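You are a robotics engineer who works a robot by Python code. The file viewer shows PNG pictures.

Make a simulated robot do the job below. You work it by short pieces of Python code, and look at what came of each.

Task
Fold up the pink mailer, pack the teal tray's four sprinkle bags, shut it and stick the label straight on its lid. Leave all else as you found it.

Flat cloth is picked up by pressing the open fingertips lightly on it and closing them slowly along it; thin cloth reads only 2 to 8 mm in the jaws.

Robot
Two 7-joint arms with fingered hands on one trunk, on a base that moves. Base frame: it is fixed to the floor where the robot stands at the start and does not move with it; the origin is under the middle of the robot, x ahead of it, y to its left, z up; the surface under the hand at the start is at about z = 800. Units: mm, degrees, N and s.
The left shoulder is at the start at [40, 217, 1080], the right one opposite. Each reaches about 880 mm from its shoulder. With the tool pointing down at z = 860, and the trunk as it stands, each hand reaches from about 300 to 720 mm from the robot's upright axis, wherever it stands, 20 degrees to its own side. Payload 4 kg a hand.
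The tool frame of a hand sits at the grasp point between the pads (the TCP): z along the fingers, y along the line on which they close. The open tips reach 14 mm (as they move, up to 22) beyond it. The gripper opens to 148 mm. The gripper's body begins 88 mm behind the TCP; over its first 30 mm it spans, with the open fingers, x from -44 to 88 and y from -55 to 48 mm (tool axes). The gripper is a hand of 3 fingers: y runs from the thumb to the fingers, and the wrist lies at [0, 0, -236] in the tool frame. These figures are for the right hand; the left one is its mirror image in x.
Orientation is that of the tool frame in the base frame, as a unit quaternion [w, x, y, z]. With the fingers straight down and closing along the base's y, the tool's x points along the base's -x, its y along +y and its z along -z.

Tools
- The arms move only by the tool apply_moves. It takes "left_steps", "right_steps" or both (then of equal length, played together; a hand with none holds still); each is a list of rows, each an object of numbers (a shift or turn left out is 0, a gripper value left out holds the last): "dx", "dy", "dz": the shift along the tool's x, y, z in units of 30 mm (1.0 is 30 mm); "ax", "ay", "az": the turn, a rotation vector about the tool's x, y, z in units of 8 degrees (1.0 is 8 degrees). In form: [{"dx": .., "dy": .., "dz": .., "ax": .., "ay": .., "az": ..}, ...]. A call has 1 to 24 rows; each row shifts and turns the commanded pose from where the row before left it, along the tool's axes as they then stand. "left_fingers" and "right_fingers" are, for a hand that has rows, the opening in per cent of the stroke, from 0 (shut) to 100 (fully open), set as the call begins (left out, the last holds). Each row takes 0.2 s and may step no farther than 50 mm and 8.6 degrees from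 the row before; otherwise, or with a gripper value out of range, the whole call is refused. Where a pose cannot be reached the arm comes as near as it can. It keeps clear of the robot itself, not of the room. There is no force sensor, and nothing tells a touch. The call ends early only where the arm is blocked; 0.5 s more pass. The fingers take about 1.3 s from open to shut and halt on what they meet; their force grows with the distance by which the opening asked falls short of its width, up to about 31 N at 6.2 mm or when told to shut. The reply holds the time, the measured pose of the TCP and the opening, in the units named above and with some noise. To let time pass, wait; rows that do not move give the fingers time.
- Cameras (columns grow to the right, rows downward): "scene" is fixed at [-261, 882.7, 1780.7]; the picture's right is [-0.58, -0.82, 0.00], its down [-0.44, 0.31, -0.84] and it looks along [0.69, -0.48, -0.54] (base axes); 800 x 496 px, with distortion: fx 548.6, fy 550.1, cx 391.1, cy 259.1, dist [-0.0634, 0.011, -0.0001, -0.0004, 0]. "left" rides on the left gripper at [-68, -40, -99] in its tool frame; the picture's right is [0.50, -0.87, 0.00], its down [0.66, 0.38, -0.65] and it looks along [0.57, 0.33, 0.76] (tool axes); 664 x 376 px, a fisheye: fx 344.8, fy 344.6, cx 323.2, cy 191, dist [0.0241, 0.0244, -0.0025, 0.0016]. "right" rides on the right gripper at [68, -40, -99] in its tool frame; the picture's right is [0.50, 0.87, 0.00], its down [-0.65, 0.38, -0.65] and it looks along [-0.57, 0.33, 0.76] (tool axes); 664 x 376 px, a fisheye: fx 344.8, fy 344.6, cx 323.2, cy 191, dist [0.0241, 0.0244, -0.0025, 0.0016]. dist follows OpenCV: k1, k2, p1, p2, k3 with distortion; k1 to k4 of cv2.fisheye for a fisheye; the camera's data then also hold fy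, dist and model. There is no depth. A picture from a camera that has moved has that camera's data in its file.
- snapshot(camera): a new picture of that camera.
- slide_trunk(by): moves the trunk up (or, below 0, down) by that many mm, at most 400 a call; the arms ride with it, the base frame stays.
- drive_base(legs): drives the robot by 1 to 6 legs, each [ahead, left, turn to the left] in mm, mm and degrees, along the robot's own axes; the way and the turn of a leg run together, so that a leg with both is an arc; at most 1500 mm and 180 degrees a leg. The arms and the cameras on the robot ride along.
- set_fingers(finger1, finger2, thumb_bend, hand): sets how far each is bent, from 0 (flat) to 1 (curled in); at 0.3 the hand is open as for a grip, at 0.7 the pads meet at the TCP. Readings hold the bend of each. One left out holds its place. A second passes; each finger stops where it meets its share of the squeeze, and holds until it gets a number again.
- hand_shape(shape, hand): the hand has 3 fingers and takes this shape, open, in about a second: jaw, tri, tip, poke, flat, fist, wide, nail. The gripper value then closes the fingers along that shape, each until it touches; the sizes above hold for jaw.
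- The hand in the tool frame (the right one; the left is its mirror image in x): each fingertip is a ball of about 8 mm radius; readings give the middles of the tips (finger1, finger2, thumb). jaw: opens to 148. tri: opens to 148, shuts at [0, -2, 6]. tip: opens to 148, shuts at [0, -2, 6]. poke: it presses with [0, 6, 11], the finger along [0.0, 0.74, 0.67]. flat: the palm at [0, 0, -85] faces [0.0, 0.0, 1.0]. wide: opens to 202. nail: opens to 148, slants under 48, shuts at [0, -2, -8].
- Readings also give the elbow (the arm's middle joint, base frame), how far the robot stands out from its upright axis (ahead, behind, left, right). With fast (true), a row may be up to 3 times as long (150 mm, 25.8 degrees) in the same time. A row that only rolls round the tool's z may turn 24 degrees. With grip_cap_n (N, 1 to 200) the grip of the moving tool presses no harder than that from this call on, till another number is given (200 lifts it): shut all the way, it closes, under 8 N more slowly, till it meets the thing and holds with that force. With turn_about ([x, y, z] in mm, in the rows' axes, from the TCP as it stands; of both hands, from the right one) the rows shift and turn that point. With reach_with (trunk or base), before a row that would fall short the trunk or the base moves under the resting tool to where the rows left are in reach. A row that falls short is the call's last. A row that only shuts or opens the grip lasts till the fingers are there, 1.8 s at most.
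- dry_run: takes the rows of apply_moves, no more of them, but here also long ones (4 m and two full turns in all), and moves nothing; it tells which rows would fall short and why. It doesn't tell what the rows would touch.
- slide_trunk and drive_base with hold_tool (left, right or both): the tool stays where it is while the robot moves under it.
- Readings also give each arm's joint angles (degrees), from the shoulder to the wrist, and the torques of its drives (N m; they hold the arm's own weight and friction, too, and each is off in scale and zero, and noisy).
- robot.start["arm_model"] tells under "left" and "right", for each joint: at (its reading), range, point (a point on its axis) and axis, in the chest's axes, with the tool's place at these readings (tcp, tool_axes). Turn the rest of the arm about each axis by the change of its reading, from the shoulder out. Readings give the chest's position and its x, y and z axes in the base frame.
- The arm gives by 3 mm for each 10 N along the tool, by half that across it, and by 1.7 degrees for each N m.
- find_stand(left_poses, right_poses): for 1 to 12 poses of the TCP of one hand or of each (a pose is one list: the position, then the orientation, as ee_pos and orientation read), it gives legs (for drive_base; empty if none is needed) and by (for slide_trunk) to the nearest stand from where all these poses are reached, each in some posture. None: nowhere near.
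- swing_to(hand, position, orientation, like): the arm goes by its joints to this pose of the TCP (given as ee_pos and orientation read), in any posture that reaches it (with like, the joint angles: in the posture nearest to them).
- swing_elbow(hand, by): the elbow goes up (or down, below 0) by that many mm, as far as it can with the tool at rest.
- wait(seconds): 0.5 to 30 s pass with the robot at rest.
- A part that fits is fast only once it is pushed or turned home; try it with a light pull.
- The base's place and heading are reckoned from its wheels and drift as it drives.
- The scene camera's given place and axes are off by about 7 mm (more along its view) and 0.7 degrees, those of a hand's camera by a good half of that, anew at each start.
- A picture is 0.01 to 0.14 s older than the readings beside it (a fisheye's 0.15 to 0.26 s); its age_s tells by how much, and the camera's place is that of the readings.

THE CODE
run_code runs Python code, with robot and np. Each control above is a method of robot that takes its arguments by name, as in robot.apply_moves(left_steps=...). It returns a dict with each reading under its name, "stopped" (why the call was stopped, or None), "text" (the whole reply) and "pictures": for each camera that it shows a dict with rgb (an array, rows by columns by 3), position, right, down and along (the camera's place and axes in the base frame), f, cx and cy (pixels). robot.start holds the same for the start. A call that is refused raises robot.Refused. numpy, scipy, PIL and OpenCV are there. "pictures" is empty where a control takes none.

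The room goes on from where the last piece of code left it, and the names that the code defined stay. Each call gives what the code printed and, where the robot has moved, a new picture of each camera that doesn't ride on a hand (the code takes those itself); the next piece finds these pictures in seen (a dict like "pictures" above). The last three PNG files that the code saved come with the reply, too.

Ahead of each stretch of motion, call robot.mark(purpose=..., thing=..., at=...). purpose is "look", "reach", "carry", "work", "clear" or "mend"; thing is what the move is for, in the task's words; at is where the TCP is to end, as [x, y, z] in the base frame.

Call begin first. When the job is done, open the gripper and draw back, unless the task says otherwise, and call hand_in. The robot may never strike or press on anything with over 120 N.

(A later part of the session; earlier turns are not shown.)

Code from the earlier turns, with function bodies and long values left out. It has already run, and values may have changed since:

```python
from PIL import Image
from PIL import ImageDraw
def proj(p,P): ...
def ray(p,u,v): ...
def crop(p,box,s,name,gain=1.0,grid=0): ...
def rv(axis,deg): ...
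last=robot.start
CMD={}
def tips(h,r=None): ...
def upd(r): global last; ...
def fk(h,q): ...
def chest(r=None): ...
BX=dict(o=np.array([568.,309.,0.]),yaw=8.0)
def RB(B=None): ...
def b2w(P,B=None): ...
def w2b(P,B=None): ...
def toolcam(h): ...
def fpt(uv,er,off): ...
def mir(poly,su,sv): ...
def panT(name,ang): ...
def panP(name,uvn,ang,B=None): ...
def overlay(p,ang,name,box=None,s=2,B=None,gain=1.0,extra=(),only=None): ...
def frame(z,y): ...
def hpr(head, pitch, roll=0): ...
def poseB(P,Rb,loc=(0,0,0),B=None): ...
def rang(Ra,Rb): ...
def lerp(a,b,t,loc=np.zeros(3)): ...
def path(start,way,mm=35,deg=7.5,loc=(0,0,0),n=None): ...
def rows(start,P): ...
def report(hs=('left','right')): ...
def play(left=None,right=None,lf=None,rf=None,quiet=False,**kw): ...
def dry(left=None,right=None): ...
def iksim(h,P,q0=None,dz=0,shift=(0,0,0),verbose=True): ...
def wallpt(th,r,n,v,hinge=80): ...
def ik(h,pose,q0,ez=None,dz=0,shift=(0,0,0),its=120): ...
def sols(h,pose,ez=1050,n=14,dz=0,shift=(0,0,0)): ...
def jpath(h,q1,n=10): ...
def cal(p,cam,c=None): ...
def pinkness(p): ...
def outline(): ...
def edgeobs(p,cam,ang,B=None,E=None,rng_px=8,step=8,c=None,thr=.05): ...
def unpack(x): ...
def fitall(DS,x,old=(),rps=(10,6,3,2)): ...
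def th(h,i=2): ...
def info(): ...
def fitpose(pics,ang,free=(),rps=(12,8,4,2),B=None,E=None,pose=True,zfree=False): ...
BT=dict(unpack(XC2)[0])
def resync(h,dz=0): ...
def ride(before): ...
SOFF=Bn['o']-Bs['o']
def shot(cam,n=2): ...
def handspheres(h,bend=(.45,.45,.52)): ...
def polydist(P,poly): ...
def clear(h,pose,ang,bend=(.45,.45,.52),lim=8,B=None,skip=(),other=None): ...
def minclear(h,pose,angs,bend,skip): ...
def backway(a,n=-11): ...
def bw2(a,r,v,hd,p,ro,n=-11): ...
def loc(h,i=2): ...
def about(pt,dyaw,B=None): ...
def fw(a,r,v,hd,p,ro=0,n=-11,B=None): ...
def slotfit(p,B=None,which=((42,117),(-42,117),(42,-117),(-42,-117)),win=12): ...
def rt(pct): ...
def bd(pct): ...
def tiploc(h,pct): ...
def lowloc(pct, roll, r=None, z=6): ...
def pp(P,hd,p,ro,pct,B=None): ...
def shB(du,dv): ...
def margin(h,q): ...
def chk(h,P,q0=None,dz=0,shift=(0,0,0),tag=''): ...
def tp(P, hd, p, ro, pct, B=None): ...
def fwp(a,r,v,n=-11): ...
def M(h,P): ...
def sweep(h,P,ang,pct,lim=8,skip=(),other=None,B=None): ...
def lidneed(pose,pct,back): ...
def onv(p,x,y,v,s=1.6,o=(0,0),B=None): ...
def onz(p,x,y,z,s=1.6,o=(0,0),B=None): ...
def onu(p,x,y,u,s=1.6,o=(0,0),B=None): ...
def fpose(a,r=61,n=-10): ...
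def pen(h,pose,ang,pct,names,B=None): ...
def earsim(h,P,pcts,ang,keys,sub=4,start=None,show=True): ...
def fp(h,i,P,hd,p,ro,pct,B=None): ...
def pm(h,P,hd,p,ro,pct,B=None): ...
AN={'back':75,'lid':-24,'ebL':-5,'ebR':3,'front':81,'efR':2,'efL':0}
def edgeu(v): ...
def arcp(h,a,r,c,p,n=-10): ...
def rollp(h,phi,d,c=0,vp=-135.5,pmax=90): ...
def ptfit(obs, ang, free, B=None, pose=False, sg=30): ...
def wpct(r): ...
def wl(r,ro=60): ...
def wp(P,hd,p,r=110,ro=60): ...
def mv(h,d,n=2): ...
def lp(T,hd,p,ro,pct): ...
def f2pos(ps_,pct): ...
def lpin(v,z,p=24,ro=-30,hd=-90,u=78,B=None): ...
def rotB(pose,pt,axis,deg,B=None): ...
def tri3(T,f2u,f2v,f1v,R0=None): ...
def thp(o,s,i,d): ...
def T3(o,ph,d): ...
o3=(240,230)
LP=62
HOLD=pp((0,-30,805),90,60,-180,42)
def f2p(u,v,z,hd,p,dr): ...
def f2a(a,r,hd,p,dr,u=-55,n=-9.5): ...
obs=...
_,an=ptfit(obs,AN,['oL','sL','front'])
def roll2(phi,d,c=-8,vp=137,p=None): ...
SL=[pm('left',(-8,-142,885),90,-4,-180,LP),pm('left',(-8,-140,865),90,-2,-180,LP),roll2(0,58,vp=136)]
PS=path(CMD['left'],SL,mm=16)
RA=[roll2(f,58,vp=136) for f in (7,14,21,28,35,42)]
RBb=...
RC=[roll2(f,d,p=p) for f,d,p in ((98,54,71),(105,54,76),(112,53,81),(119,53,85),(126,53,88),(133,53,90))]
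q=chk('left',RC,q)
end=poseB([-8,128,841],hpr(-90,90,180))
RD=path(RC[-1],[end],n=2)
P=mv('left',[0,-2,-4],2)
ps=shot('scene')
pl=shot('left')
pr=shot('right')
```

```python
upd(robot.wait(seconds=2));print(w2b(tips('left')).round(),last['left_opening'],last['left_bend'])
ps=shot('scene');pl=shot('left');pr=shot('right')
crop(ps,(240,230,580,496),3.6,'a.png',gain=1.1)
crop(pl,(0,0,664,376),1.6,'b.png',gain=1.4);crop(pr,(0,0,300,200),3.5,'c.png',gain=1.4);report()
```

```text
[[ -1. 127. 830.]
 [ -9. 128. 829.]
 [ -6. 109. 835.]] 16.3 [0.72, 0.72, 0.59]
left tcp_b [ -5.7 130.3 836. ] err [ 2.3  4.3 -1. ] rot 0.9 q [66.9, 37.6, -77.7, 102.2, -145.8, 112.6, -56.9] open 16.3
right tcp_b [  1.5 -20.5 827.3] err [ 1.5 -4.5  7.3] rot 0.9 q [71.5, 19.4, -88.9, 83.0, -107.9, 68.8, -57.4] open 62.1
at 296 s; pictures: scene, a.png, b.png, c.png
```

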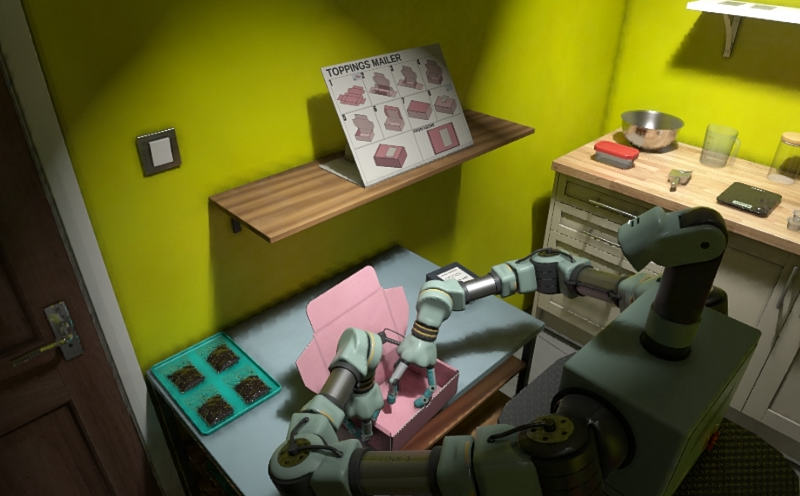

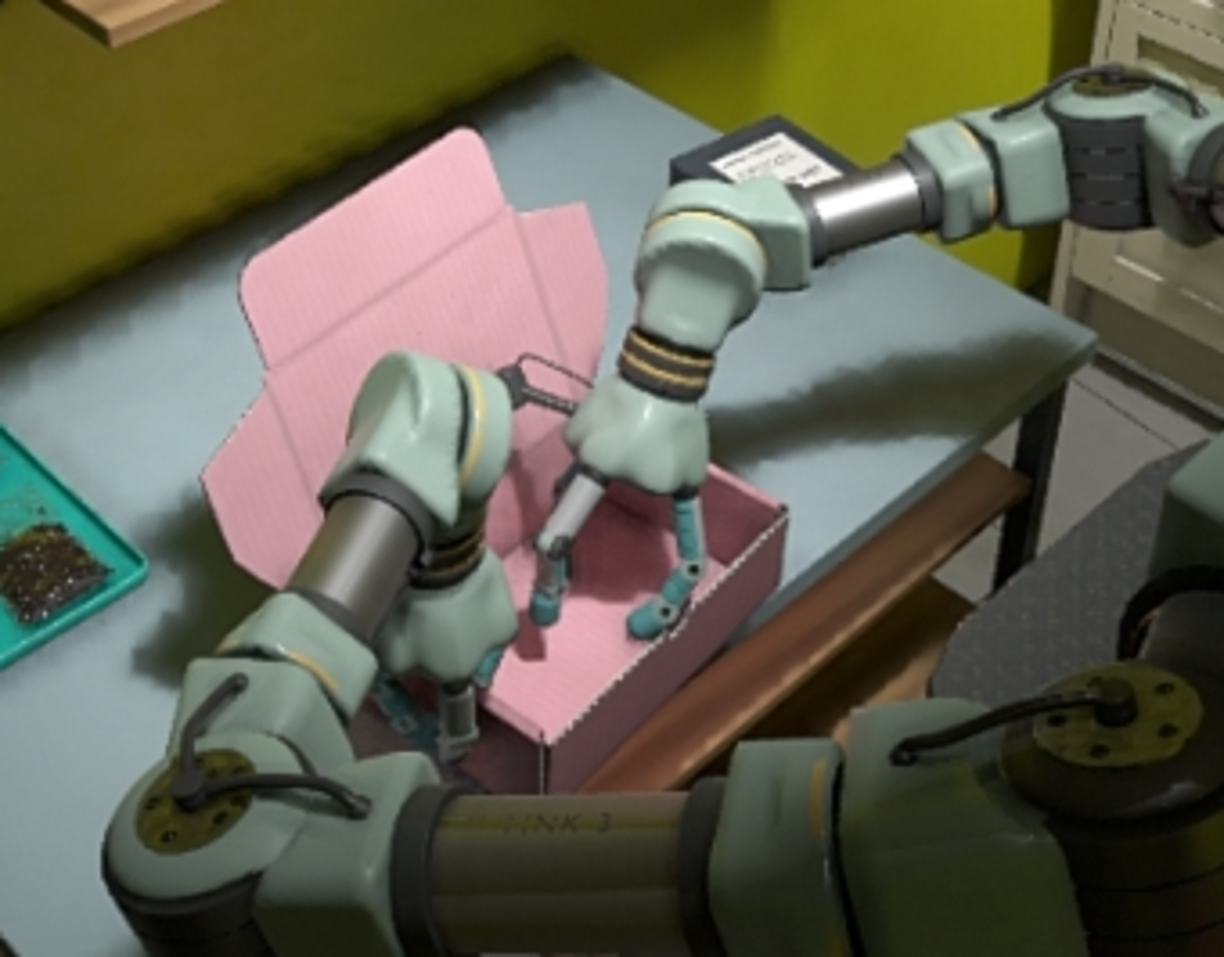

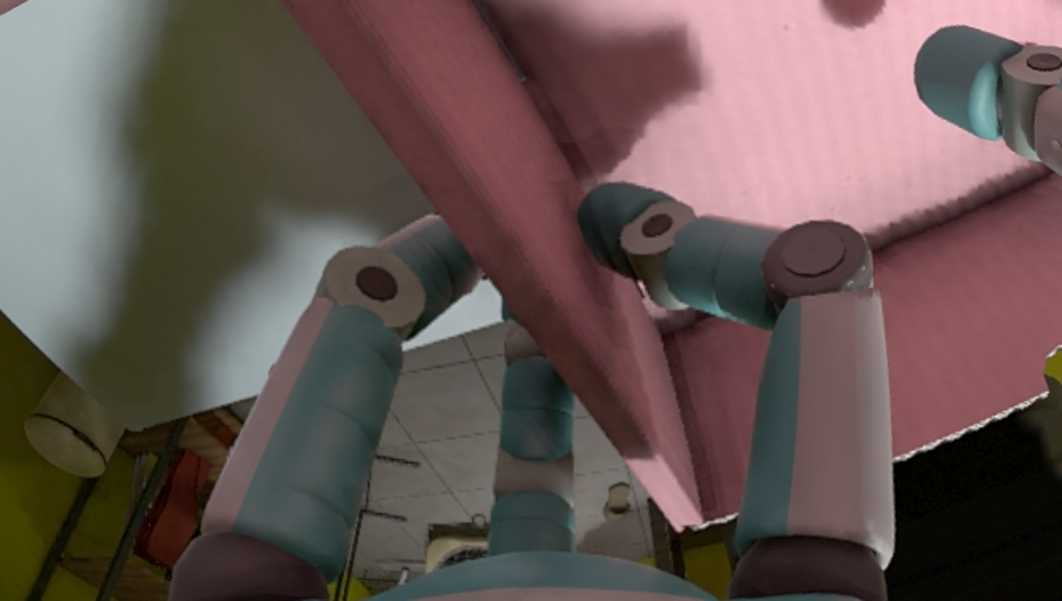

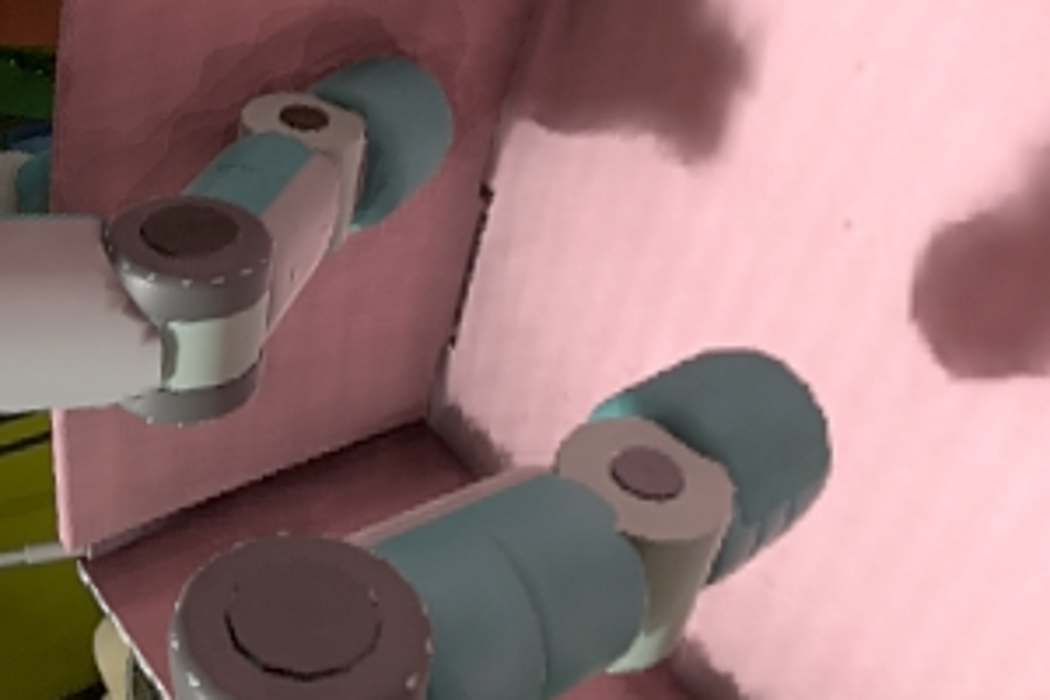

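```python
a=mv('left',[0,8,0],2);b=path(a[-1],[(a[-1][0]+[0,0,-6],a[-1][1])],n=2)
robot.mark(purpose='work',thing='left inner wall of the pink mailer',at=[float(x) for x in b[-1][0]])
play(left=a+b+[b[-1]]*2);print(w2b(tips('left')).round(),last['left_opening'],last['left_bend']);report(('right',))
ps=shot('scene');pl=shot('left');pr=shot('right')
crop(ps,(240,230,580,496),3.6,'a.png',gain=1.1)
crop(pl,(0,0,664,376),1.6,'b.png',gain=1.4);crop(pr,(0,0,300,200),3.5,'c.png',gain=1.4)
print(w2b(np.zeros(3),BT),BT,SOFF)
x,Rx,pts,axs=fk('left',np.array(last['left_joint angles']));print(np.round(pts),np.linalg.norm(pts[3]-pts[1]),np.linalg.norm(pts[5]-pts[3]))
print(robot.start['stands out'])
```

```text
left tcp_b [ -6.8 131.5 835. ] err [ 1.2 -2.5  4. ] rot 0.5 q [66.5, 38.5, -77.3, 102.4, -145.3, 111.5, -57.4] open 16.8
[[ -2. 127. 829.]
 [-11. 127. 829.]
 [ -6. 108. 832.]] 16.8 [0.72, 0.72, 0.58]
right tcp_b [  0.4 -19.5 827.6] err [ 0.4 -3.4  7.6] rot 0.6 q [71.4, 19.3, -88.9, 82.8, -107.8, 68.7, -57.7] open 62.7
[-608.3 -224.6    0. ] {'o': array([567.3, 314.2,   0. ]), 'yaw': np.float64(8.709295073018867), 'z': np.float64(801.3481231096)} [3.  1.5 0. ]
[[  36.  144.    1.]
 [  36.  214.    1.]
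 [ 114.  283.  -32.]
 [ 318.  419. -112.]
 [ 385.  354. -119.]
 [ 475.  188. -114.]
 [ 476.  188. -169.]] 366.50632835994486 279.4044478706806
[531.0, 276.0, 578.0, 277.0]
at 298 s; pictures: scene, a.png, b.png, c.png
```

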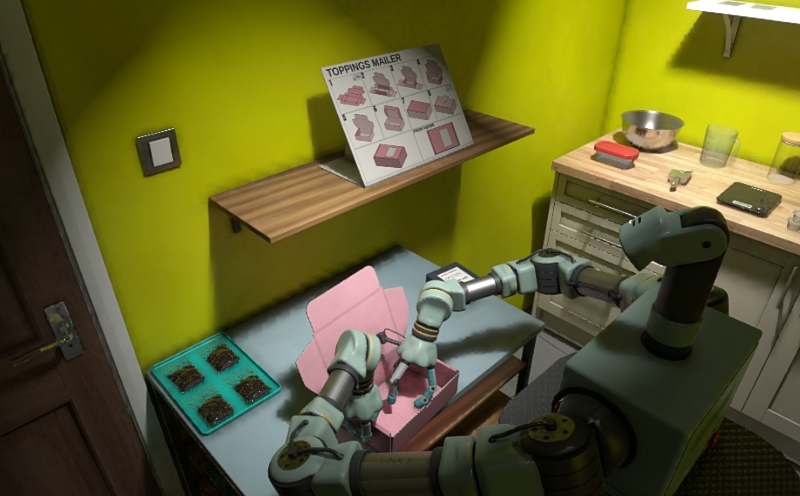

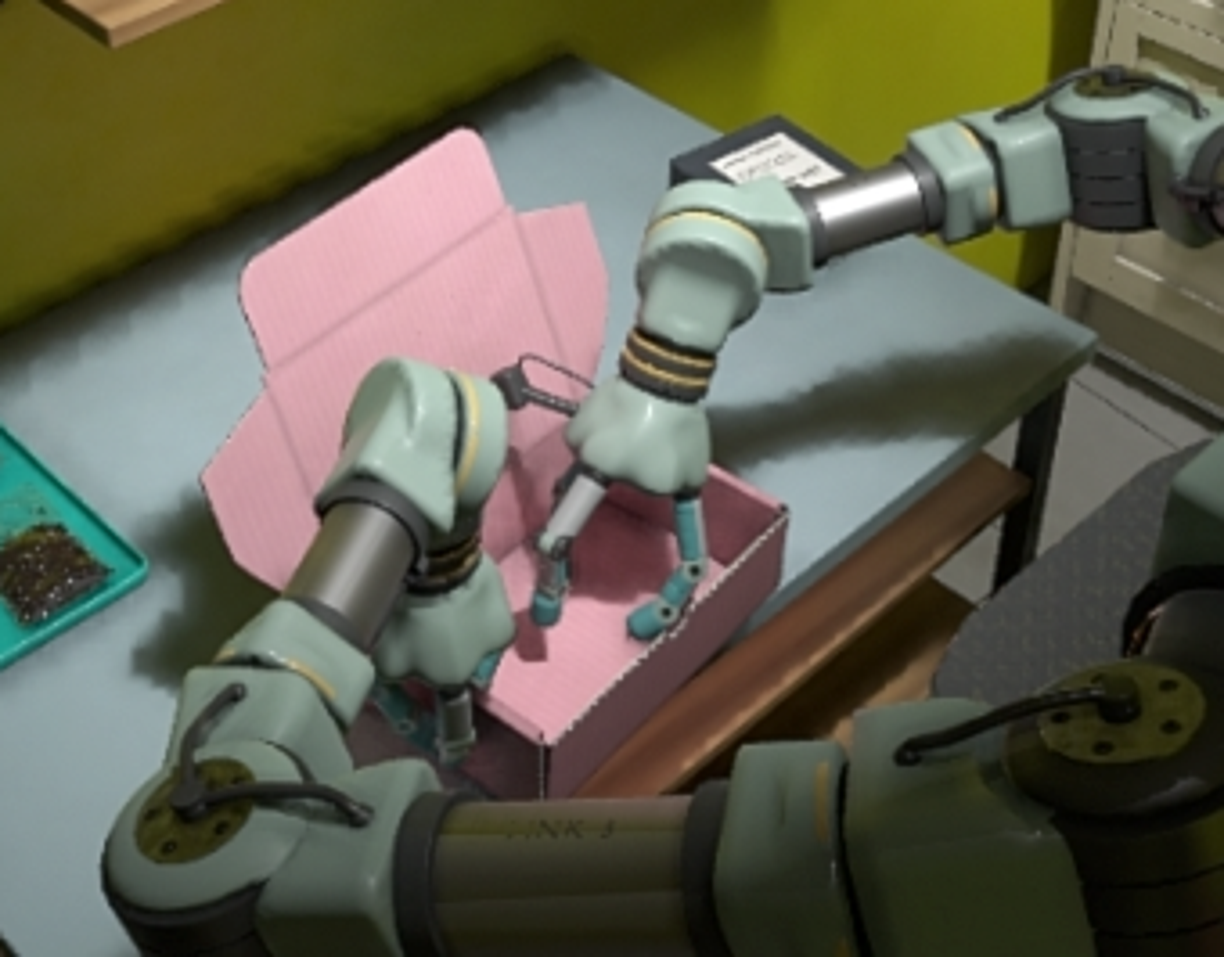

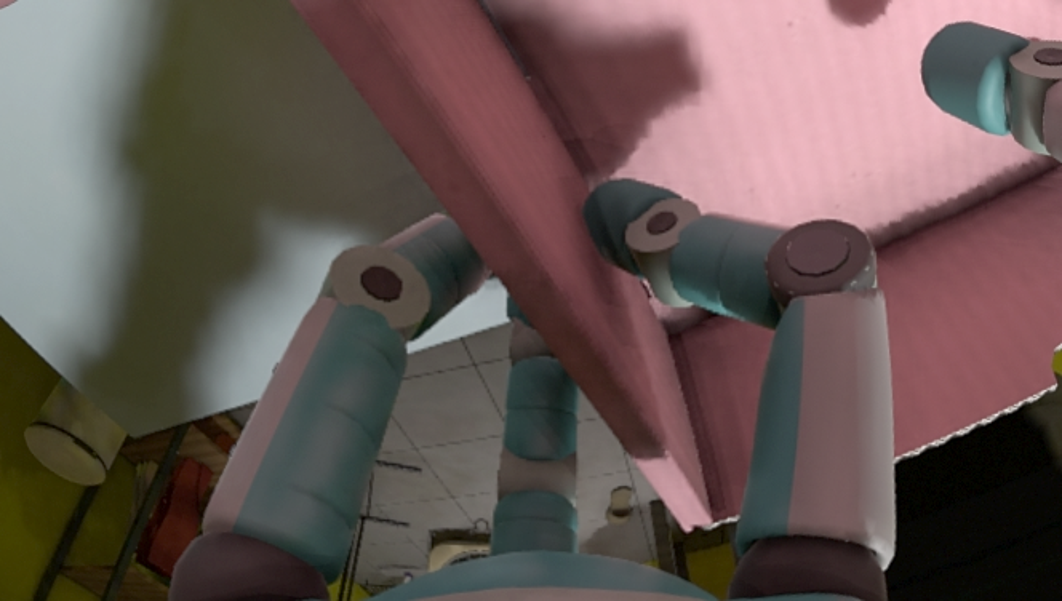

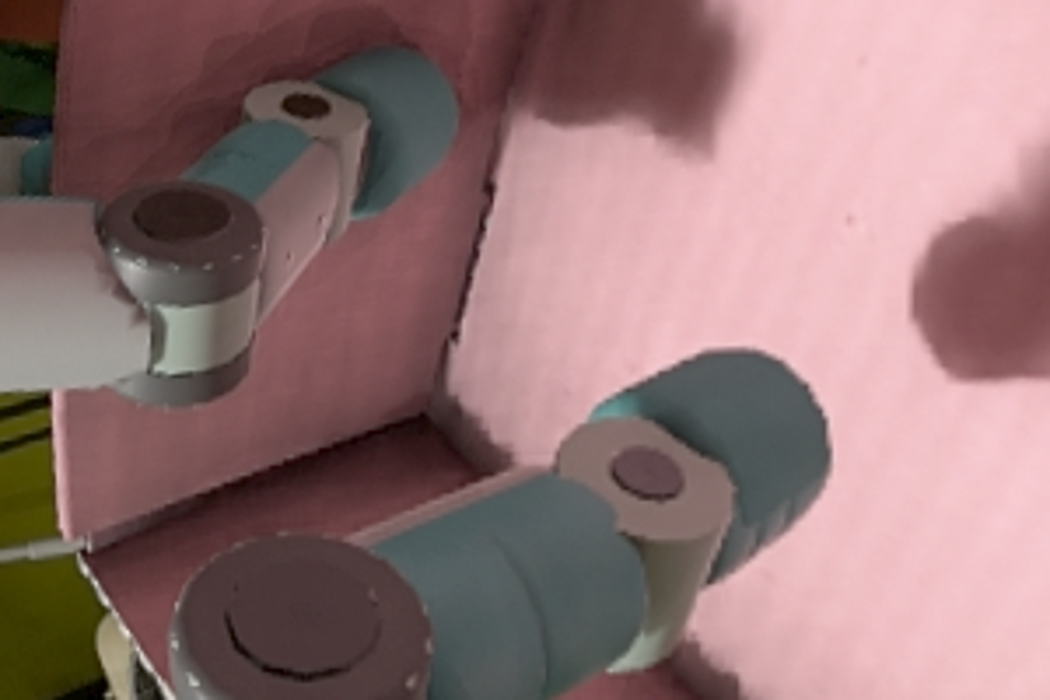

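```python
ps=shot('scene',4)
I=crop(ps,(380,280,800,496),3,None,gain=1.5);D=ImageDraw.Draw(I)
bx,by,bh=last['robot x, y, heading'];Rz=rv([0,0,1],bh)
for z,c in ((250,(255,0,0)),(330,(0,255,0))):
    sq=np.array([[276,276,z],[276,-276,z],[-276,-276,z],[-276,276,z],[276,276,z]])
    W=np.vstack([np.linspace(a,b,10) for a,b in zip(sq[:-1],sq[1:])])@Rz.T+[bx,by,0]
    D.line([tuple(x) for x in (proj(ps,W)-[380,280]+.5)*3],fill=c)
    t=np.linspace(0,2*np.pi,60);W=np.c_[276*np.cos(t)+bx,276*np.sin(t)+by,0*t+z]
    D.line([tuple(x) for x in (proj(ps,W)-[380,280]+.5)*3],fill=c)
I.save('a.png')
crop(ps,(140,320,290,445),8,'b.png',gain=1.3)
Image.fromarray(robot.start['pictures']['scene']['rgb']).crop((380,200,800,496)).resize((1260,888),Image.BICUBIC).point(lambda x:255*(x/255)**(1/1.5)).save('c.png')
```

```text
at 298 s; pictures: a.png, b.png, c.png
```

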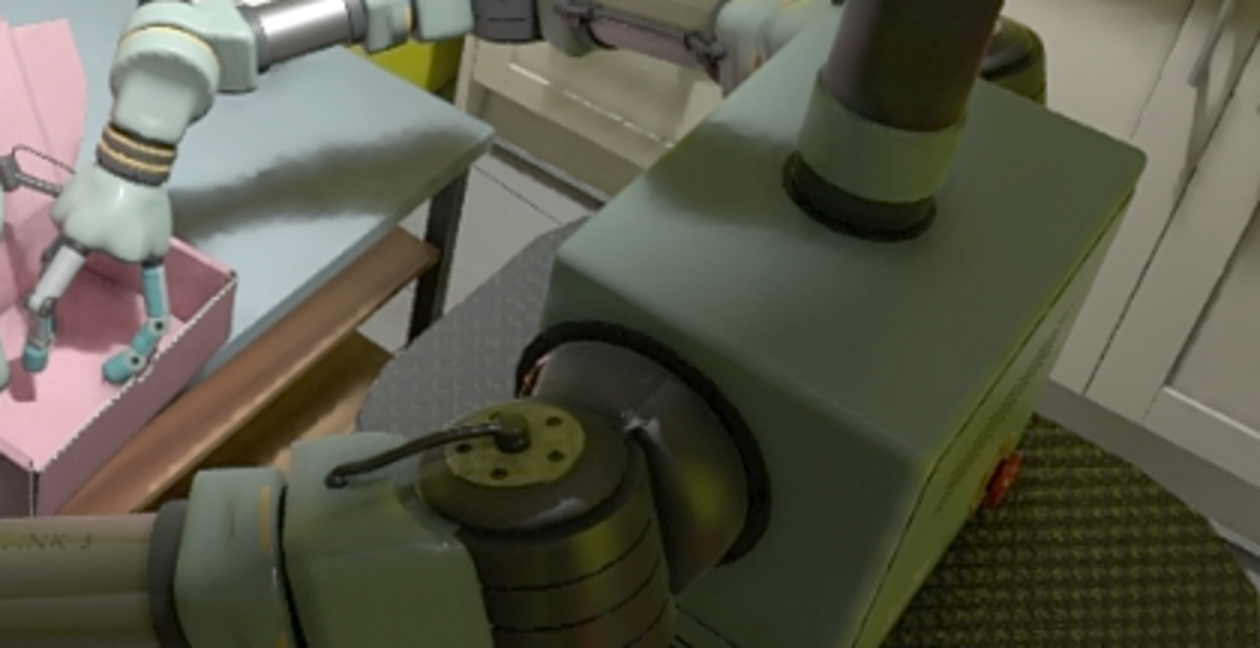

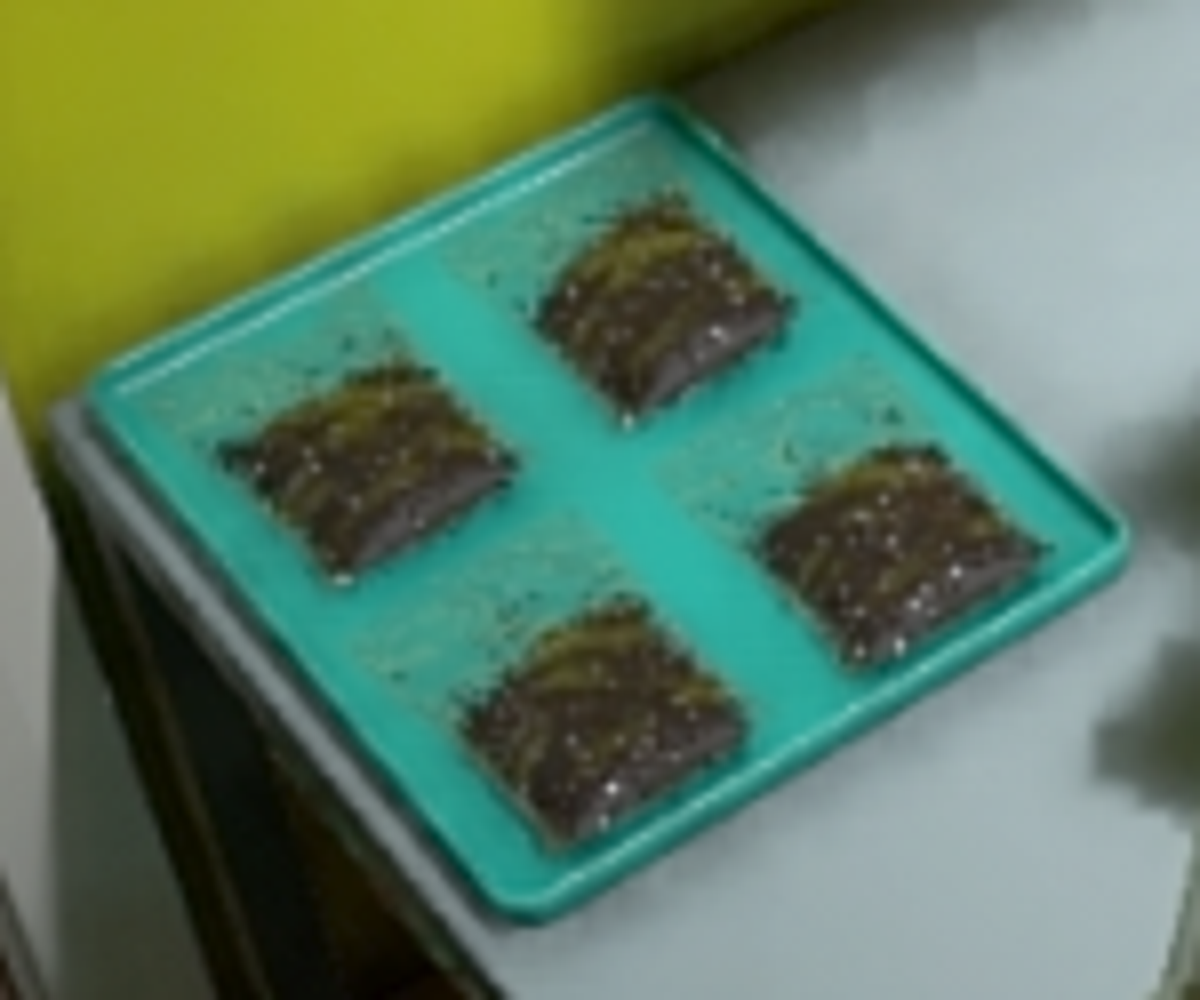

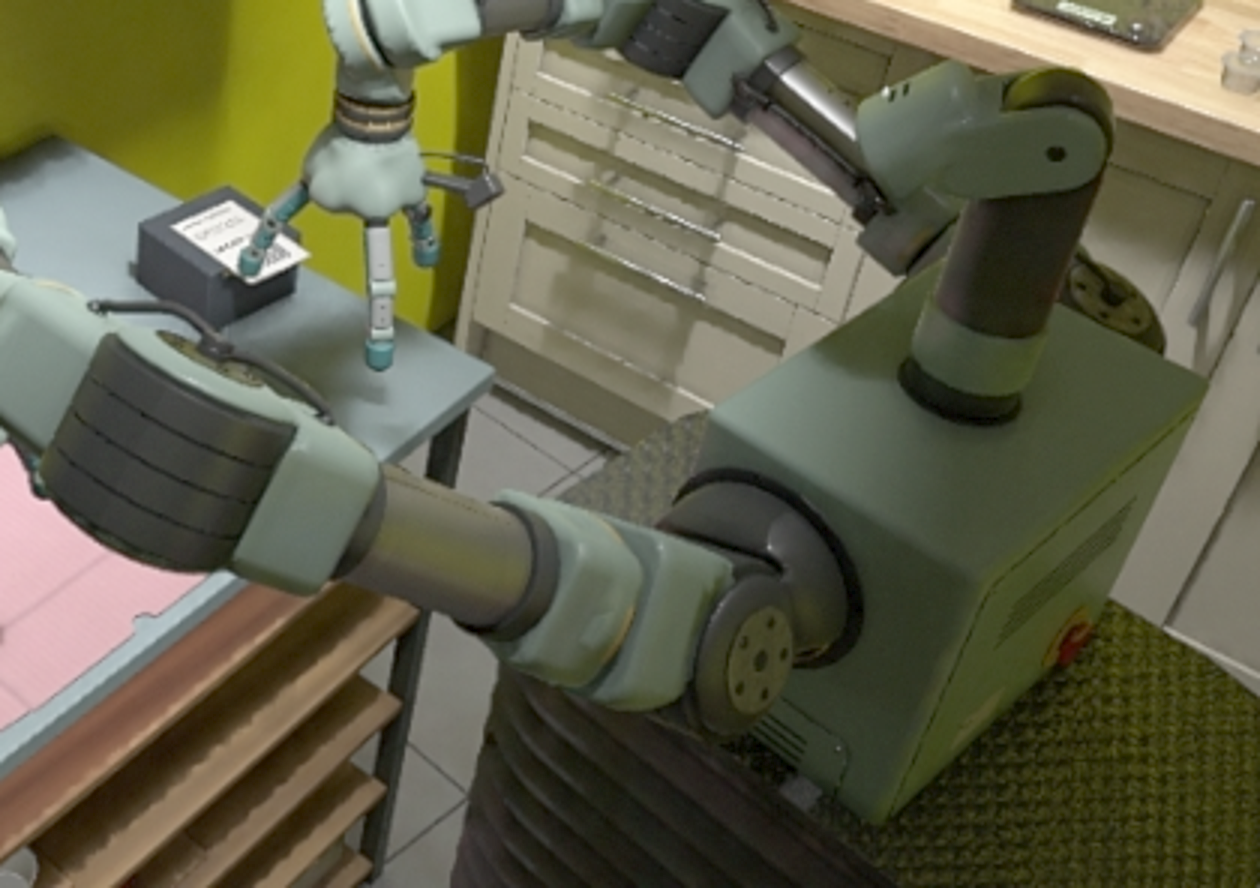

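```python
pts=[(355,425),(362,405),(372,385),(390,360),(460,300),(538,240),(560,226),(583,217),(1037,410),(1140,465),(1200,515),(1235,560),(1257,605)]
for z in (800,860,900,940,980):
    out=[]
    for x,y in pts:
        d=ray(ps,x/3-.5+380,y/3-.5+280);d=d[1] if isinstance(d,tuple) else d
        W=ps['position']+d*(z-ps['position'][2])/d[2];L=Rz.T@(W-[bx,by,0]);out.append((round(L[0]),round(L[1])))
    print(z,out)
# tray and bags
def onzT(p,x,y,z,s,o):
    d=ray(p,x/s-.5+o[0],y/s-.5+o[1]);d=d[1] if isinstance(d,tuple) else d
    return w2b(p['position']+d*(z-p['position'][2])/d[2],BT).round()
o8=(140,320)
print('tray',[onzT(ps,x,y,818,8,o8).tolist() for x,y in ((650,85),(1140,535),(525,930),(78,385))])
for nm,c in (('farR',((628,425),(800,305),(670,190),(530,320),(645,130),(440,255))),('farL',((340,583),(520,462),(405,362),(215,455),(365,285),(150,410))),('nearR',((858,668),(1050,548),(930,445),(750,545),(865,350),(655,470))),('nearL',((555,850),(752,735),(635,595),(450,710),(572,508),(350,640)))):
    print(nm,[onzT(ps,x,y,812,8,o8)[:2].tolist() for x,y in c])
```

```text
800 [(325, -78), (334, -97), (341, -119), (347, -150), (347, -245), (343, -354), (339, -383), (331, -408), (-36, -472), (-112, -473), (-160, -456), (-191, -431), (-213, -401)]
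860 [(298, -31), (306, -50), (312, -70), (318, -99), (318, -189), (314, -291), (310, -318), (303, -342), (-41, -401), (-113, -402), (-158, -386), (-187, -363), (-208, -335)]
900 [(279, -1), (287, -18), (293, -38), (299, -66), (299, -151), (294, -249), (291, -275), (284, -297), (-45, -354), (-114, -355), (-157, -340), (-184, -318), (-204, -291)]
940 [(261, 30), (268, 13), (274, -5), (279, -32), (279, -114), (275, -207), (272, -232), (265, -253), (-49, -308), (-114, -308), (-155, -294), (-182, -273), (-201, -247)]
980 [(242, 61), (249, 45), (255, 27), (260, 2), (260, -76), (256, -165), (253, -189), (247, -209), (-53, -261), (-115, -261), (-154, -248), (-179, -228), (-197, -203)]
tray [[415.0, 218.0, 818.0], [126.0, 216.0, 818.0], [119.0, 423.0, 818.0], [409.0, 423.0, 818.0]]
farR [[280.0, 302.0], [291.0, 235.0], [369.0, 237.0], [344.0, 301.0], [402.0, 228.0], [393.0, 308.0]]
farL [[280.0, 399.0], [289.0, 335.0], [354.0, 340.0], [357.0, 403.0], [396.0, 333.0], [390.0, 409.0]]
nearR [[144.0, 303.0], [146.0, 236.0], [208.0, 238.0], [209.0, 301.0], [258.0, 230.0], [257.0, 306.0]]
nearL [[144.0, 401.0], [143.0, 339.0], [215.0, 336.0], [211.0, 398.0], [260.0, 333.0], [257.0, 407.0]]
at 298 s; pictures: none, as the robot has not moved
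```

```python
def movedB(pose,B0,B1):
    R=RB(B1)@RB(B0).T;return B1['o']+R@(pose[0]-B0['o']),R@pose[1]
print(BX)
B1=dict(o=b2w([-62,52,0],BT),yaw=BT['yaw']+1.0,z=BX['z'])
l0=(CMD['left'][0]+RB()@np.array([0,-1,4.5]),CMD['left'][1]);r0=(CMD['right'][0]+[0,0,4.5],CMD['right'][1])
PL=[l0]+path(l0,[movedB(l0,BX,B1)],n=5);PRr=[r0]+path(r0,[movedB(r0,BX,B1)],n=5)
chk('left',PL);chk('right',PRr)
robot.mark(purpose='carry',thing='pink mailer, fully onto the table',at=[float(x) for x in PL[-1][0]])
play(left=PL,right=PRr,quiet=True);BX.update(B1);report()
ps=shot('scene');pl=shot('left')
overlay(ps,AN,'a.png',(240,230,580,496),3.6,gain=1.1);overlay(pl,AN,'b.png',None,1.6,gain=1.2)
```

```text
{'o': array([456.5, 349.9,   0. ]), 'yaw': np.float64(15.034388309049573), 'z': np.float64(800.8001782373668)}
 left n 6 worst 0.0 marg 33 qend [  85.   33. -105.   87. -118.   86.  -59.] elb [-106.  347. 1157.] minelbz 1122
 right n 6 worst 0.0 marg 38 qend [  73.   15.  -91.   72. -102.   65.  -60.] elb [-167. -329. 1085.] minelbz 1077
left tcp_b [ -5.4 131.1 835.6] err [ 2.6 -1.9  0.1] rot 0.7 q [70.2, 33.9, -79.2, 88.5, -141.6, 108.0, -69.7] open 16.8
right tcp_b [  1.5 -19.3 828.1] err [ 1.5 -3.2  3.6] rot 0.7 q [71.9, 16.7, -87.7, 74.1, -106.0, 68.8, -58.8] open 64.2
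at 300 s; pictures: scene, a.png, b.png
```

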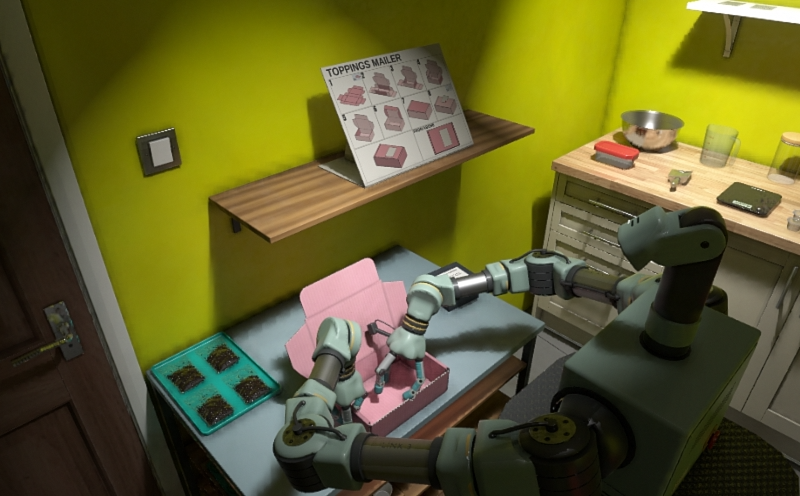

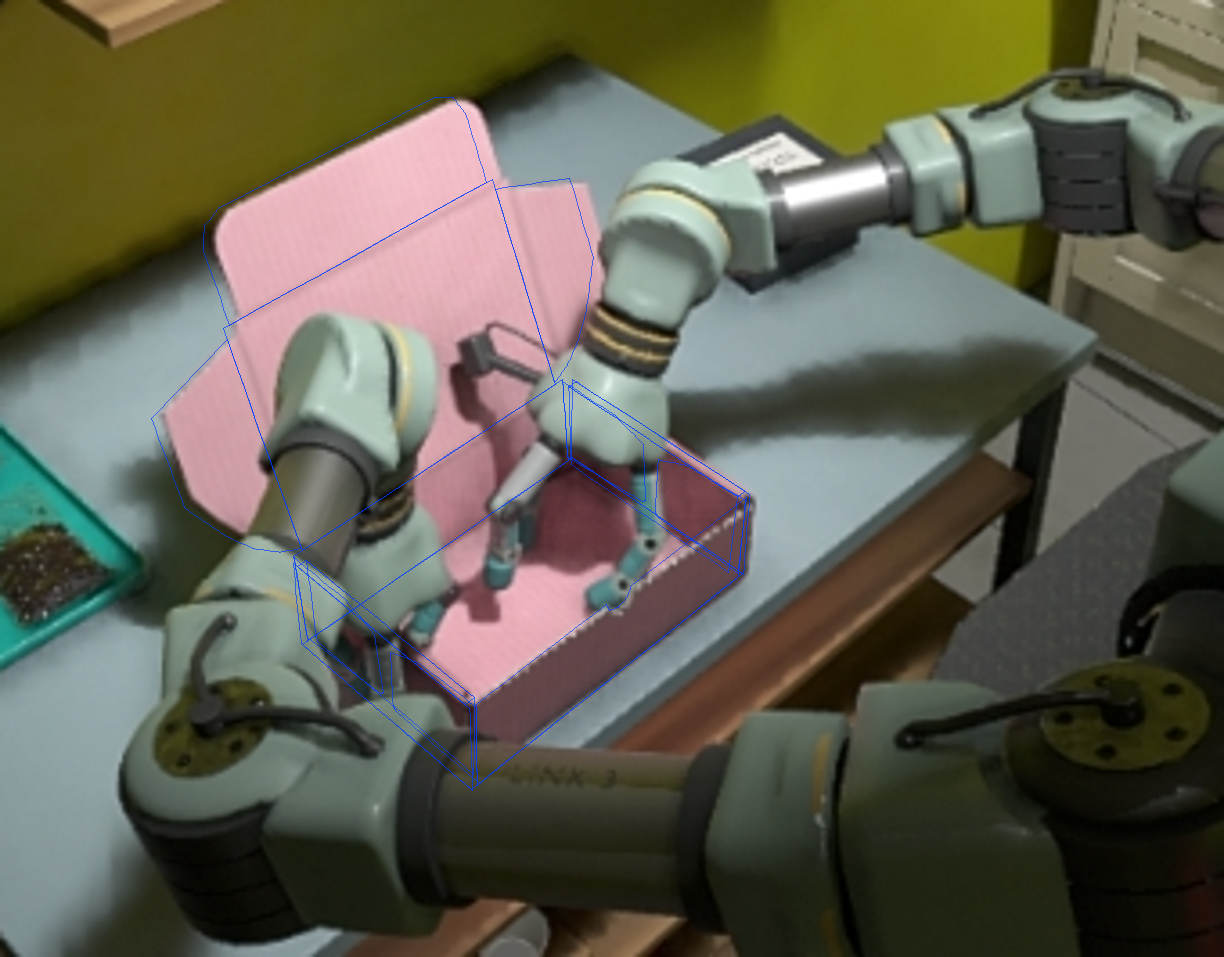

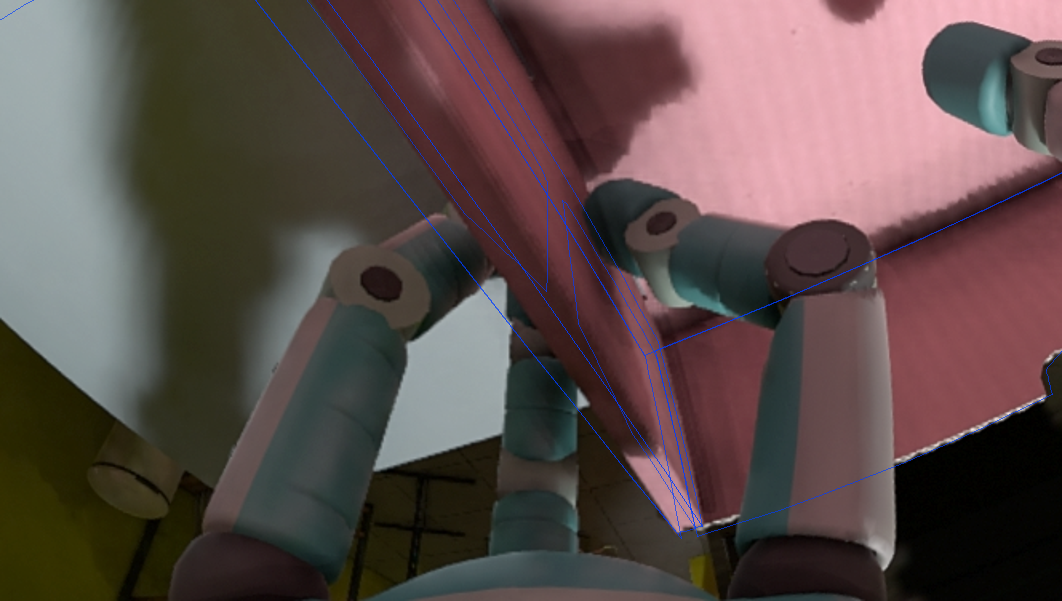

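```python
src8='''
def chestAt(u,v,hd,z=None):
    c,Rc=chest();bx,by,bh=last['robot x, y, heading'];Rz=rv([0,0,1],bh);Rn=rv([0,0,1],BT['yaw']+hd)
    cn=b2w([u,v,0],BT)+Rn@Rz.T@(c-[bx,by,0])
    if z is not None:cn[2]=z
    return cn,Rn@Rz.T@Rc
def iks(h,P,q0=None,CH=None,tag='',show=True):
    global chest
    old=chest;out=[];q=q0
    try:
        for i,p in enumerate(P):
            ch=CH[i] if isinstance(CH,list) else CH
            if ch is not None:chest=(lambda ch=ch:ch)
            o=iksim(h,[p],q,verbose=False)[0];q=o[0];out.append(o)
    finally:chest=old
    if show:print(tag,h,len(P),'worst %.1f'%max(a[1] for a in out),'marg %.0f'%min(margin(h,a[0]) for a in out),'q',q.round(),'minq4 %.0f maxq4 %.0f'%(min(a[0][3] for a in out),max(a[0][3] for a in out)),'elb',out[-1][2].round())
    return q
def dn(P,yaw,B=None): 
    # fingers straight down; yaw = direction of the thumb from the TCP, deg from +u
    return poseB(P,hpr(yaw,90,180),(0,0,0),B)
'''
open('lib8.py','w').write(src8);exec(src8)
print(w2b(np.r_[last['robot x, y, heading'][:2],0],BT),last['robot x, y, heading'][2]-BT['yaw'])
for ST in ((-462,200,-55),(-462,240,-60),(-462,170,-50)):
  for zc in (1130,1189):
    for yaw in (-90,90):
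        up=dn([-8,131,900],-90);mid=dn([20,310,925],yaw if yaw<0 else 0,BT)
        q=iks('left',path(CMD['left'],[up,mid]),show=False)
        CH=[chestAt(-614+(ST[0]+614)*t,ST[1]*t,-1+(ST[2]+1)*t,1189+(zc-1189)*t) for t in np.linspace(0,1,12)]
        q=iks('left',[mid]*12,q,CH,str((ST,zc,yaw)))
        ch=CH[-1];a=dn([178,369,815],yaw,BT);q=iks('left',path(mid,[a]),q,ch,'  nearL')
        b=dn([320,370,815],yaw,BT);q=iks('left',path(a,[b]),q,ch,'  farL')
        c=dn([318,268,815],yaw,BT);q=iks('left',path(b,[c]),q,ch,'  farR')
        d=dn([-25,-50,820],yaw);q=iks('left',path(c,[dn([150,320,920],yaw,BT),dn([-30,300,930],yaw,BT),dn([-25,100,930],yaw),d]),q,ch,'  box')
```

```text
[-612.9   -1.3    0. ] -0.9092950730188667
((-462, 200, -55), 1130, -90) left 12 worst 0.0 marg 3 q [  70.  114.  -70.  141. -115.  102.  -39.] minq4 56 maxq4 141 elb [  28.  529. 1185.]
  nearL left 6 worst 0.0 marg 8 q [  45.  107.  -76.  103. -103.   69.  -58.] minq4 103 maxq4 136 elb [  75.  483. 1192.]
  farL left 5 worst 0.0 marg 43 q [  42.   87.  -56.   59. -113.   93.  -92.] minq4 59 maxq4 96 elb [ 132.  408. 1108.]
  farR left 3 worst 0.0 marg 43 q [  63.   78.  -70.   62. -121.   98.  -82.] minq4 61 maxq4 62 elb [ 151.  358. 1093.]
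  box left 21 worst 100.8 marg 1 q [  89.   46. -104.  128. -129.   94.   21.] minq4 74 maxq4 143 elb [ 160.  150. 1117.]
((-462, 200, -55), 1130, 90) left 12 worst 0.0 marg 3 q [  70.  114.  -70.  141. -115.  102.   51.] minq4 56 maxq4 141 elb [  28.  529. 1185.]
  nearL left 12 worst 0.0 marg 5 q [  42.  107.  -74.  103. -102.   68.  122.] minq4 103 maxq4 139 elb [  76.  480. 1197.]
  farL left 5 worst 0.0 marg 43 q [  41.   86.  -54.   59. -113.   93.   88.] minq4 59 maxq4 96 elb [ 132.  408. 1108.]
  farR left 3 worst 0.0 marg 42 q [  62.   78.  -69.   62. -122.   98.   98.] minq4 61 maxq4 62 elb [ 151.  358. 1092.]
  box left 21 worst 90.8 marg 1 q [  56.   43.  -62.  128. -159.  136.  171.] minq4 74 maxq4 143 elb [133. 169. 984.]
((-462, 200, -55), 1189, -90) left 12 worst 0.0 marg 3 q [  63.  113.  -80.  141. -121.   86.  -30.] minq4 56 maxq4 141 elb [  40.  518. 1246.]
  nearL left 6 worst 0.0 marg 9 q [  39.  102.  -80.   99. -101.   58.  -53.] minq4 99 maxq4 135 elb [  94.  465. 1229.]
  farL left 5 worst 0.0 marg 48 q [  44.   83.  -66.   54. -104.   82.  -90.] minq4 54 maxq4 92 elb [ 137.  392. 1145.]
  farR left 3 worst 0.0 marg 51 q [  59.   75.  -75.   57. -113.   86.  -79.] minq4 56 maxq4 57 elb [ 153.  344. 1133.]
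  box left 21 worst 112.2 marg 1 q [  82.   45. -108.  124. -135.   88.   23.] minq4 70 maxq4 143 elb [ 156.  145. 1140.]
((-462, 200, -55), 1189, 90) left 12 worst 0.0 marg 3 q [  63.  113.  -80.  141. -121.   86.   60.] minq4 56 maxq4 141 elb [  40.  518. 1246.]
  nearL left 12 worst 0.0 marg 6 q [  37.  102.  -78.   99. -101.   57.  127.] minq4 99 maxq4 138 elb [  95.  463. 1231.]
  farL left 5 worst 0.0 marg 48 q [  43.   82.  -65.   54. -105.   82.   90.] minq4 54 maxq4 92 elb [ 137.  392. 1144.]
  farR left 3 worst 0.0 marg 50 q [  58.   75.  -74.   57. -114.   87.  100.] minq4 56 maxq4 57 elb [ 153.  344. 1132.]
  box left 21 worst 100.8 marg 1 q [  48.   43.  -63.  124. -163.  128.  171.] minq4 70 maxq4 143 elb [ 119.  185. 1009.]
((-462, 240, -60), 1130, -90) left 12 worst 0.0 marg 1 q [  69.  115.  -70.  143. -115.  101.  -32.] minq4 56 maxq4 143 elb [  55.  533. 1188.]
  nearL left 6 worst 0.0 marg 6 q [  46.  110.  -79.  106. -102.   66.  -52.] minq4 106 maxq4 138 elb [  92.  491. 1202.]
  farL left 5 worst 0.0 marg 40 q [  37.   92.  -58.   63. -103.   86.  -85.] minq4 63 maxq4 98 elb [ 144.  422. 1130.]
  farR left 3 worst 0.0 marg 43 q [  53.   81.  -60.   64. -121.   97.  -78.] minq4 64 maxq4 64 elb [ 161.  373. 1095.]
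  box left 21 worst 102.4 marg 1 q [  89.   47. -104.  124. -127.   93.   21.] minq4 76 maxq4 143 elb [ 161.  149. 1118.]
((-462, 240, -60), 1130, 90) left 12 worst 0.0 marg 1 q [  69.  115.  -70.  143. -115.  101.   58.] minq4 56 maxq4 143 elb [  55.  533. 1188.]
  nearL left 12 worst 0.0 marg 4 q [  45.  110.  -79.  106. -102.   66.  128.] minq4 106 maxq4 140 elb [  92.  490. 1202.]
  farL left 5 worst 0.0 marg 40 q [  38.   92.  -59.   63. -104.   86.   95.] minq4 63 maxq4 98 elb [ 144.  422. 1130.]
  farR left 3 worst 0.0 marg 43 q [  53.   81.  -61.   64. -121.   97.  102.] minq4 64 maxq4 64 elb [ 161.  373. 1095.]
  box left 21 worst 86.4 marg 1 q [  55.   44.  -60.  124. -159.  136.  171.] minq4 76 maxq4 143 elb [135. 168. 983.]
((-462, 240, -60), 1189, -90) left 12 worst 0.0 marg 1 q [  63.  113.  -80.  143. -121.   86.  -23.] minq4 56 maxq4 143 elb [  68.  521. 1249.]
  nearL left 6 worst 0.0 marg 7 q [  38.  104.  -82.  102. -100.   54.  -47.] minq4 102 maxq4 137 elb [ 113.  468. 1241.]
  farL left 5 worst 0.0 marg 45 q [ 37.  87. -66.  58. -98.  77. -84.] minq4 58 maxq4 95 elb [ 150.  407. 1162.]
  farR left 3 worst 0.0 marg 52 q [  52.   78.  -69.   59. -112.   85.  -75.] minq4 59 maxq4 60 elb [ 163.  358. 1136.]
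  box left 21 worst 114.8 marg 1 q [  82.   46. -107.  121. -133.   88.   24.] minq4 72 maxq4 143 elb [ 156.  144. 1142.]
((-462, 240, -60), 1189, 90) left 12 worst 0.0 marg 1 q [  63.  113.  -80.  143. -121.   86.   67.] minq4 56 maxq4 143 elb [  68.  521. 1249.]
  nearL left 12 worst 0.0 marg 4 q [  40.  104.  -83.  102. -100.   54.  133.] minq4 102 maxq4 140 elb [ 112.  470. 1240.]
  farL left 5 worst 0.0 marg 45 q [ 39.  87. -67.  58. -97.  76.  96.] minq4 58 maxq4 95 elb [ 150.  406. 1162.]
  farR left 3 worst 0.0 marg 52 q [  52.   78.  -70.   59. -112.   85.  105.] minq4 59 maxq4 60 elb [ 163.  358. 1136.]
  box left 21 worst 95.5 marg 1 q [  47.   43.  -60.  121. -163.  129.  171.] minq4 72 maxq4 143 elb [ 121.  183. 1008.]
((-462, 170, -50), 1130, -90) left 12 worst 0.0 marg 5 q [  71.  111.  -70.  139. -117.  105.  -44.] minq4 56 maxq4 139 elb [   9.  525. 1175.]
  nearL left 6 worst 0.0 marg 10 q [  44.  103.  -71.  100. -105.   74.  -63.] minq4 100 maxq4 134 elb [  60.  480. 1176.]
  farL left 5 worst 0.0 marg 44 q [  55.   81.  -62.   54. -120.   97.  -98.] minq4 54 maxq4 93 elb [ 123.  391. 1093.]
  farR left 3 worst 0.0 marg 44 q [  73.   73.  -83.   58. -119.   96.  -85.] minq4 56 maxq4 58 elb [ 143.  344. 1097.]
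  box left 21 worst 88.0 marg 1 q [  89.   44. -105.  129. -129.   94.   20.] minq4 70 maxq4 143 elb [ 155.  154. 1118.]
((-462, 170, -50), 1130, 90) left 12 worst 0.0 marg 5 q [  71.  111.  -70.  139. -117.  105.   46.] minq4 56 maxq4 139 elb [   9.  525. 1175.]
  nearL left 12 worst 0.0 marg 8 q [  38.  103.  -67.  100. -103.   71.  118.] minq4 100 maxq4 136 elb [  62.  477. 1183.]
  farL left 5 worst 0.0 marg 43 q [  52.   80.  -58.   54. -121.   98.   82.] minq4 54 maxq4 93 elb [ 123.  392. 1091.]
  farR left 3 worst 0.0 marg 43 q [  72.   73.  -80.   58. -120.   97.   95.] minq4 56 maxq4 58 elb [ 143.  344. 1095.]
  box left 21 worst 85.8 marg 1 q [  58.   42.  -65.  129. -157.  134.  171.] minq4 70 maxq4 143 elb [130. 173. 988.]
((-462, 170, -50), 1189, -90) left 12 worst 0.0 marg 5 q [  65.  110.  -80.  139. -121.   89.  -35.] minq4 56 maxq4 139 elb [  19.  517. 1236.]
  nearL left 6 worst 0.0 marg 11 q [  41.   98.  -76.   97. -104.   64.  -59.] minq4 97 maxq4 133 elb [  76.  466. 1212.]
  farL left 5 worst 0.0 marg 46 q [  53.   77.  -71.   48. -110.   86.  -96.] minq4 48 maxq4 89 elb [ 128.  375. 1132.]
  farR left 3 worst 0.0 marg 49 q [  66.   70.  -83.   53. -112.   86.  -83.] minq4 51 maxq4 53 elb [ 145.  329. 1132.]
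  box left 21 worst 98.6 marg 1 q [  82.   43. -108.  125. -135.   88.   22.] minq4 67 maxq4 143 elb [ 151.  150. 1140.]
((-462, 170, -50), 1189, 90) left 12 worst 0.0 marg 5 q [  65.  110.  -80.  139. -121.   89.   55.] minq4 56 maxq4 139 elb [  19.  517. 1236.]
  nearL left 12 worst 0.0 marg 8 q [  36.   98.  -73.   97. -103.   62.  122.] minq4 97 maxq4 136 elb [  77.  464. 1215.]
  farL left 5 worst 0.0 marg 46 q [  51.   77.  -67.   48. -111.   87.   84.] minq4 48 maxq4 89 elb [ 127.  376. 1130.]
  farR left 3 worst 0.0 marg 49 q [  65.   70.  -81.   53. -113.   87.   97.] minq4 51 maxq4 53 elb [ 144.  329. 1130.]
  box left 21 worst 93.6 marg 1 q [  50.   42.  -67.  125. -162.  127.  171.] minq4 67 maxq4 143 elb [ 115.  188. 1013.]
at 300 s; pictures: none, as the robot has not moved
```

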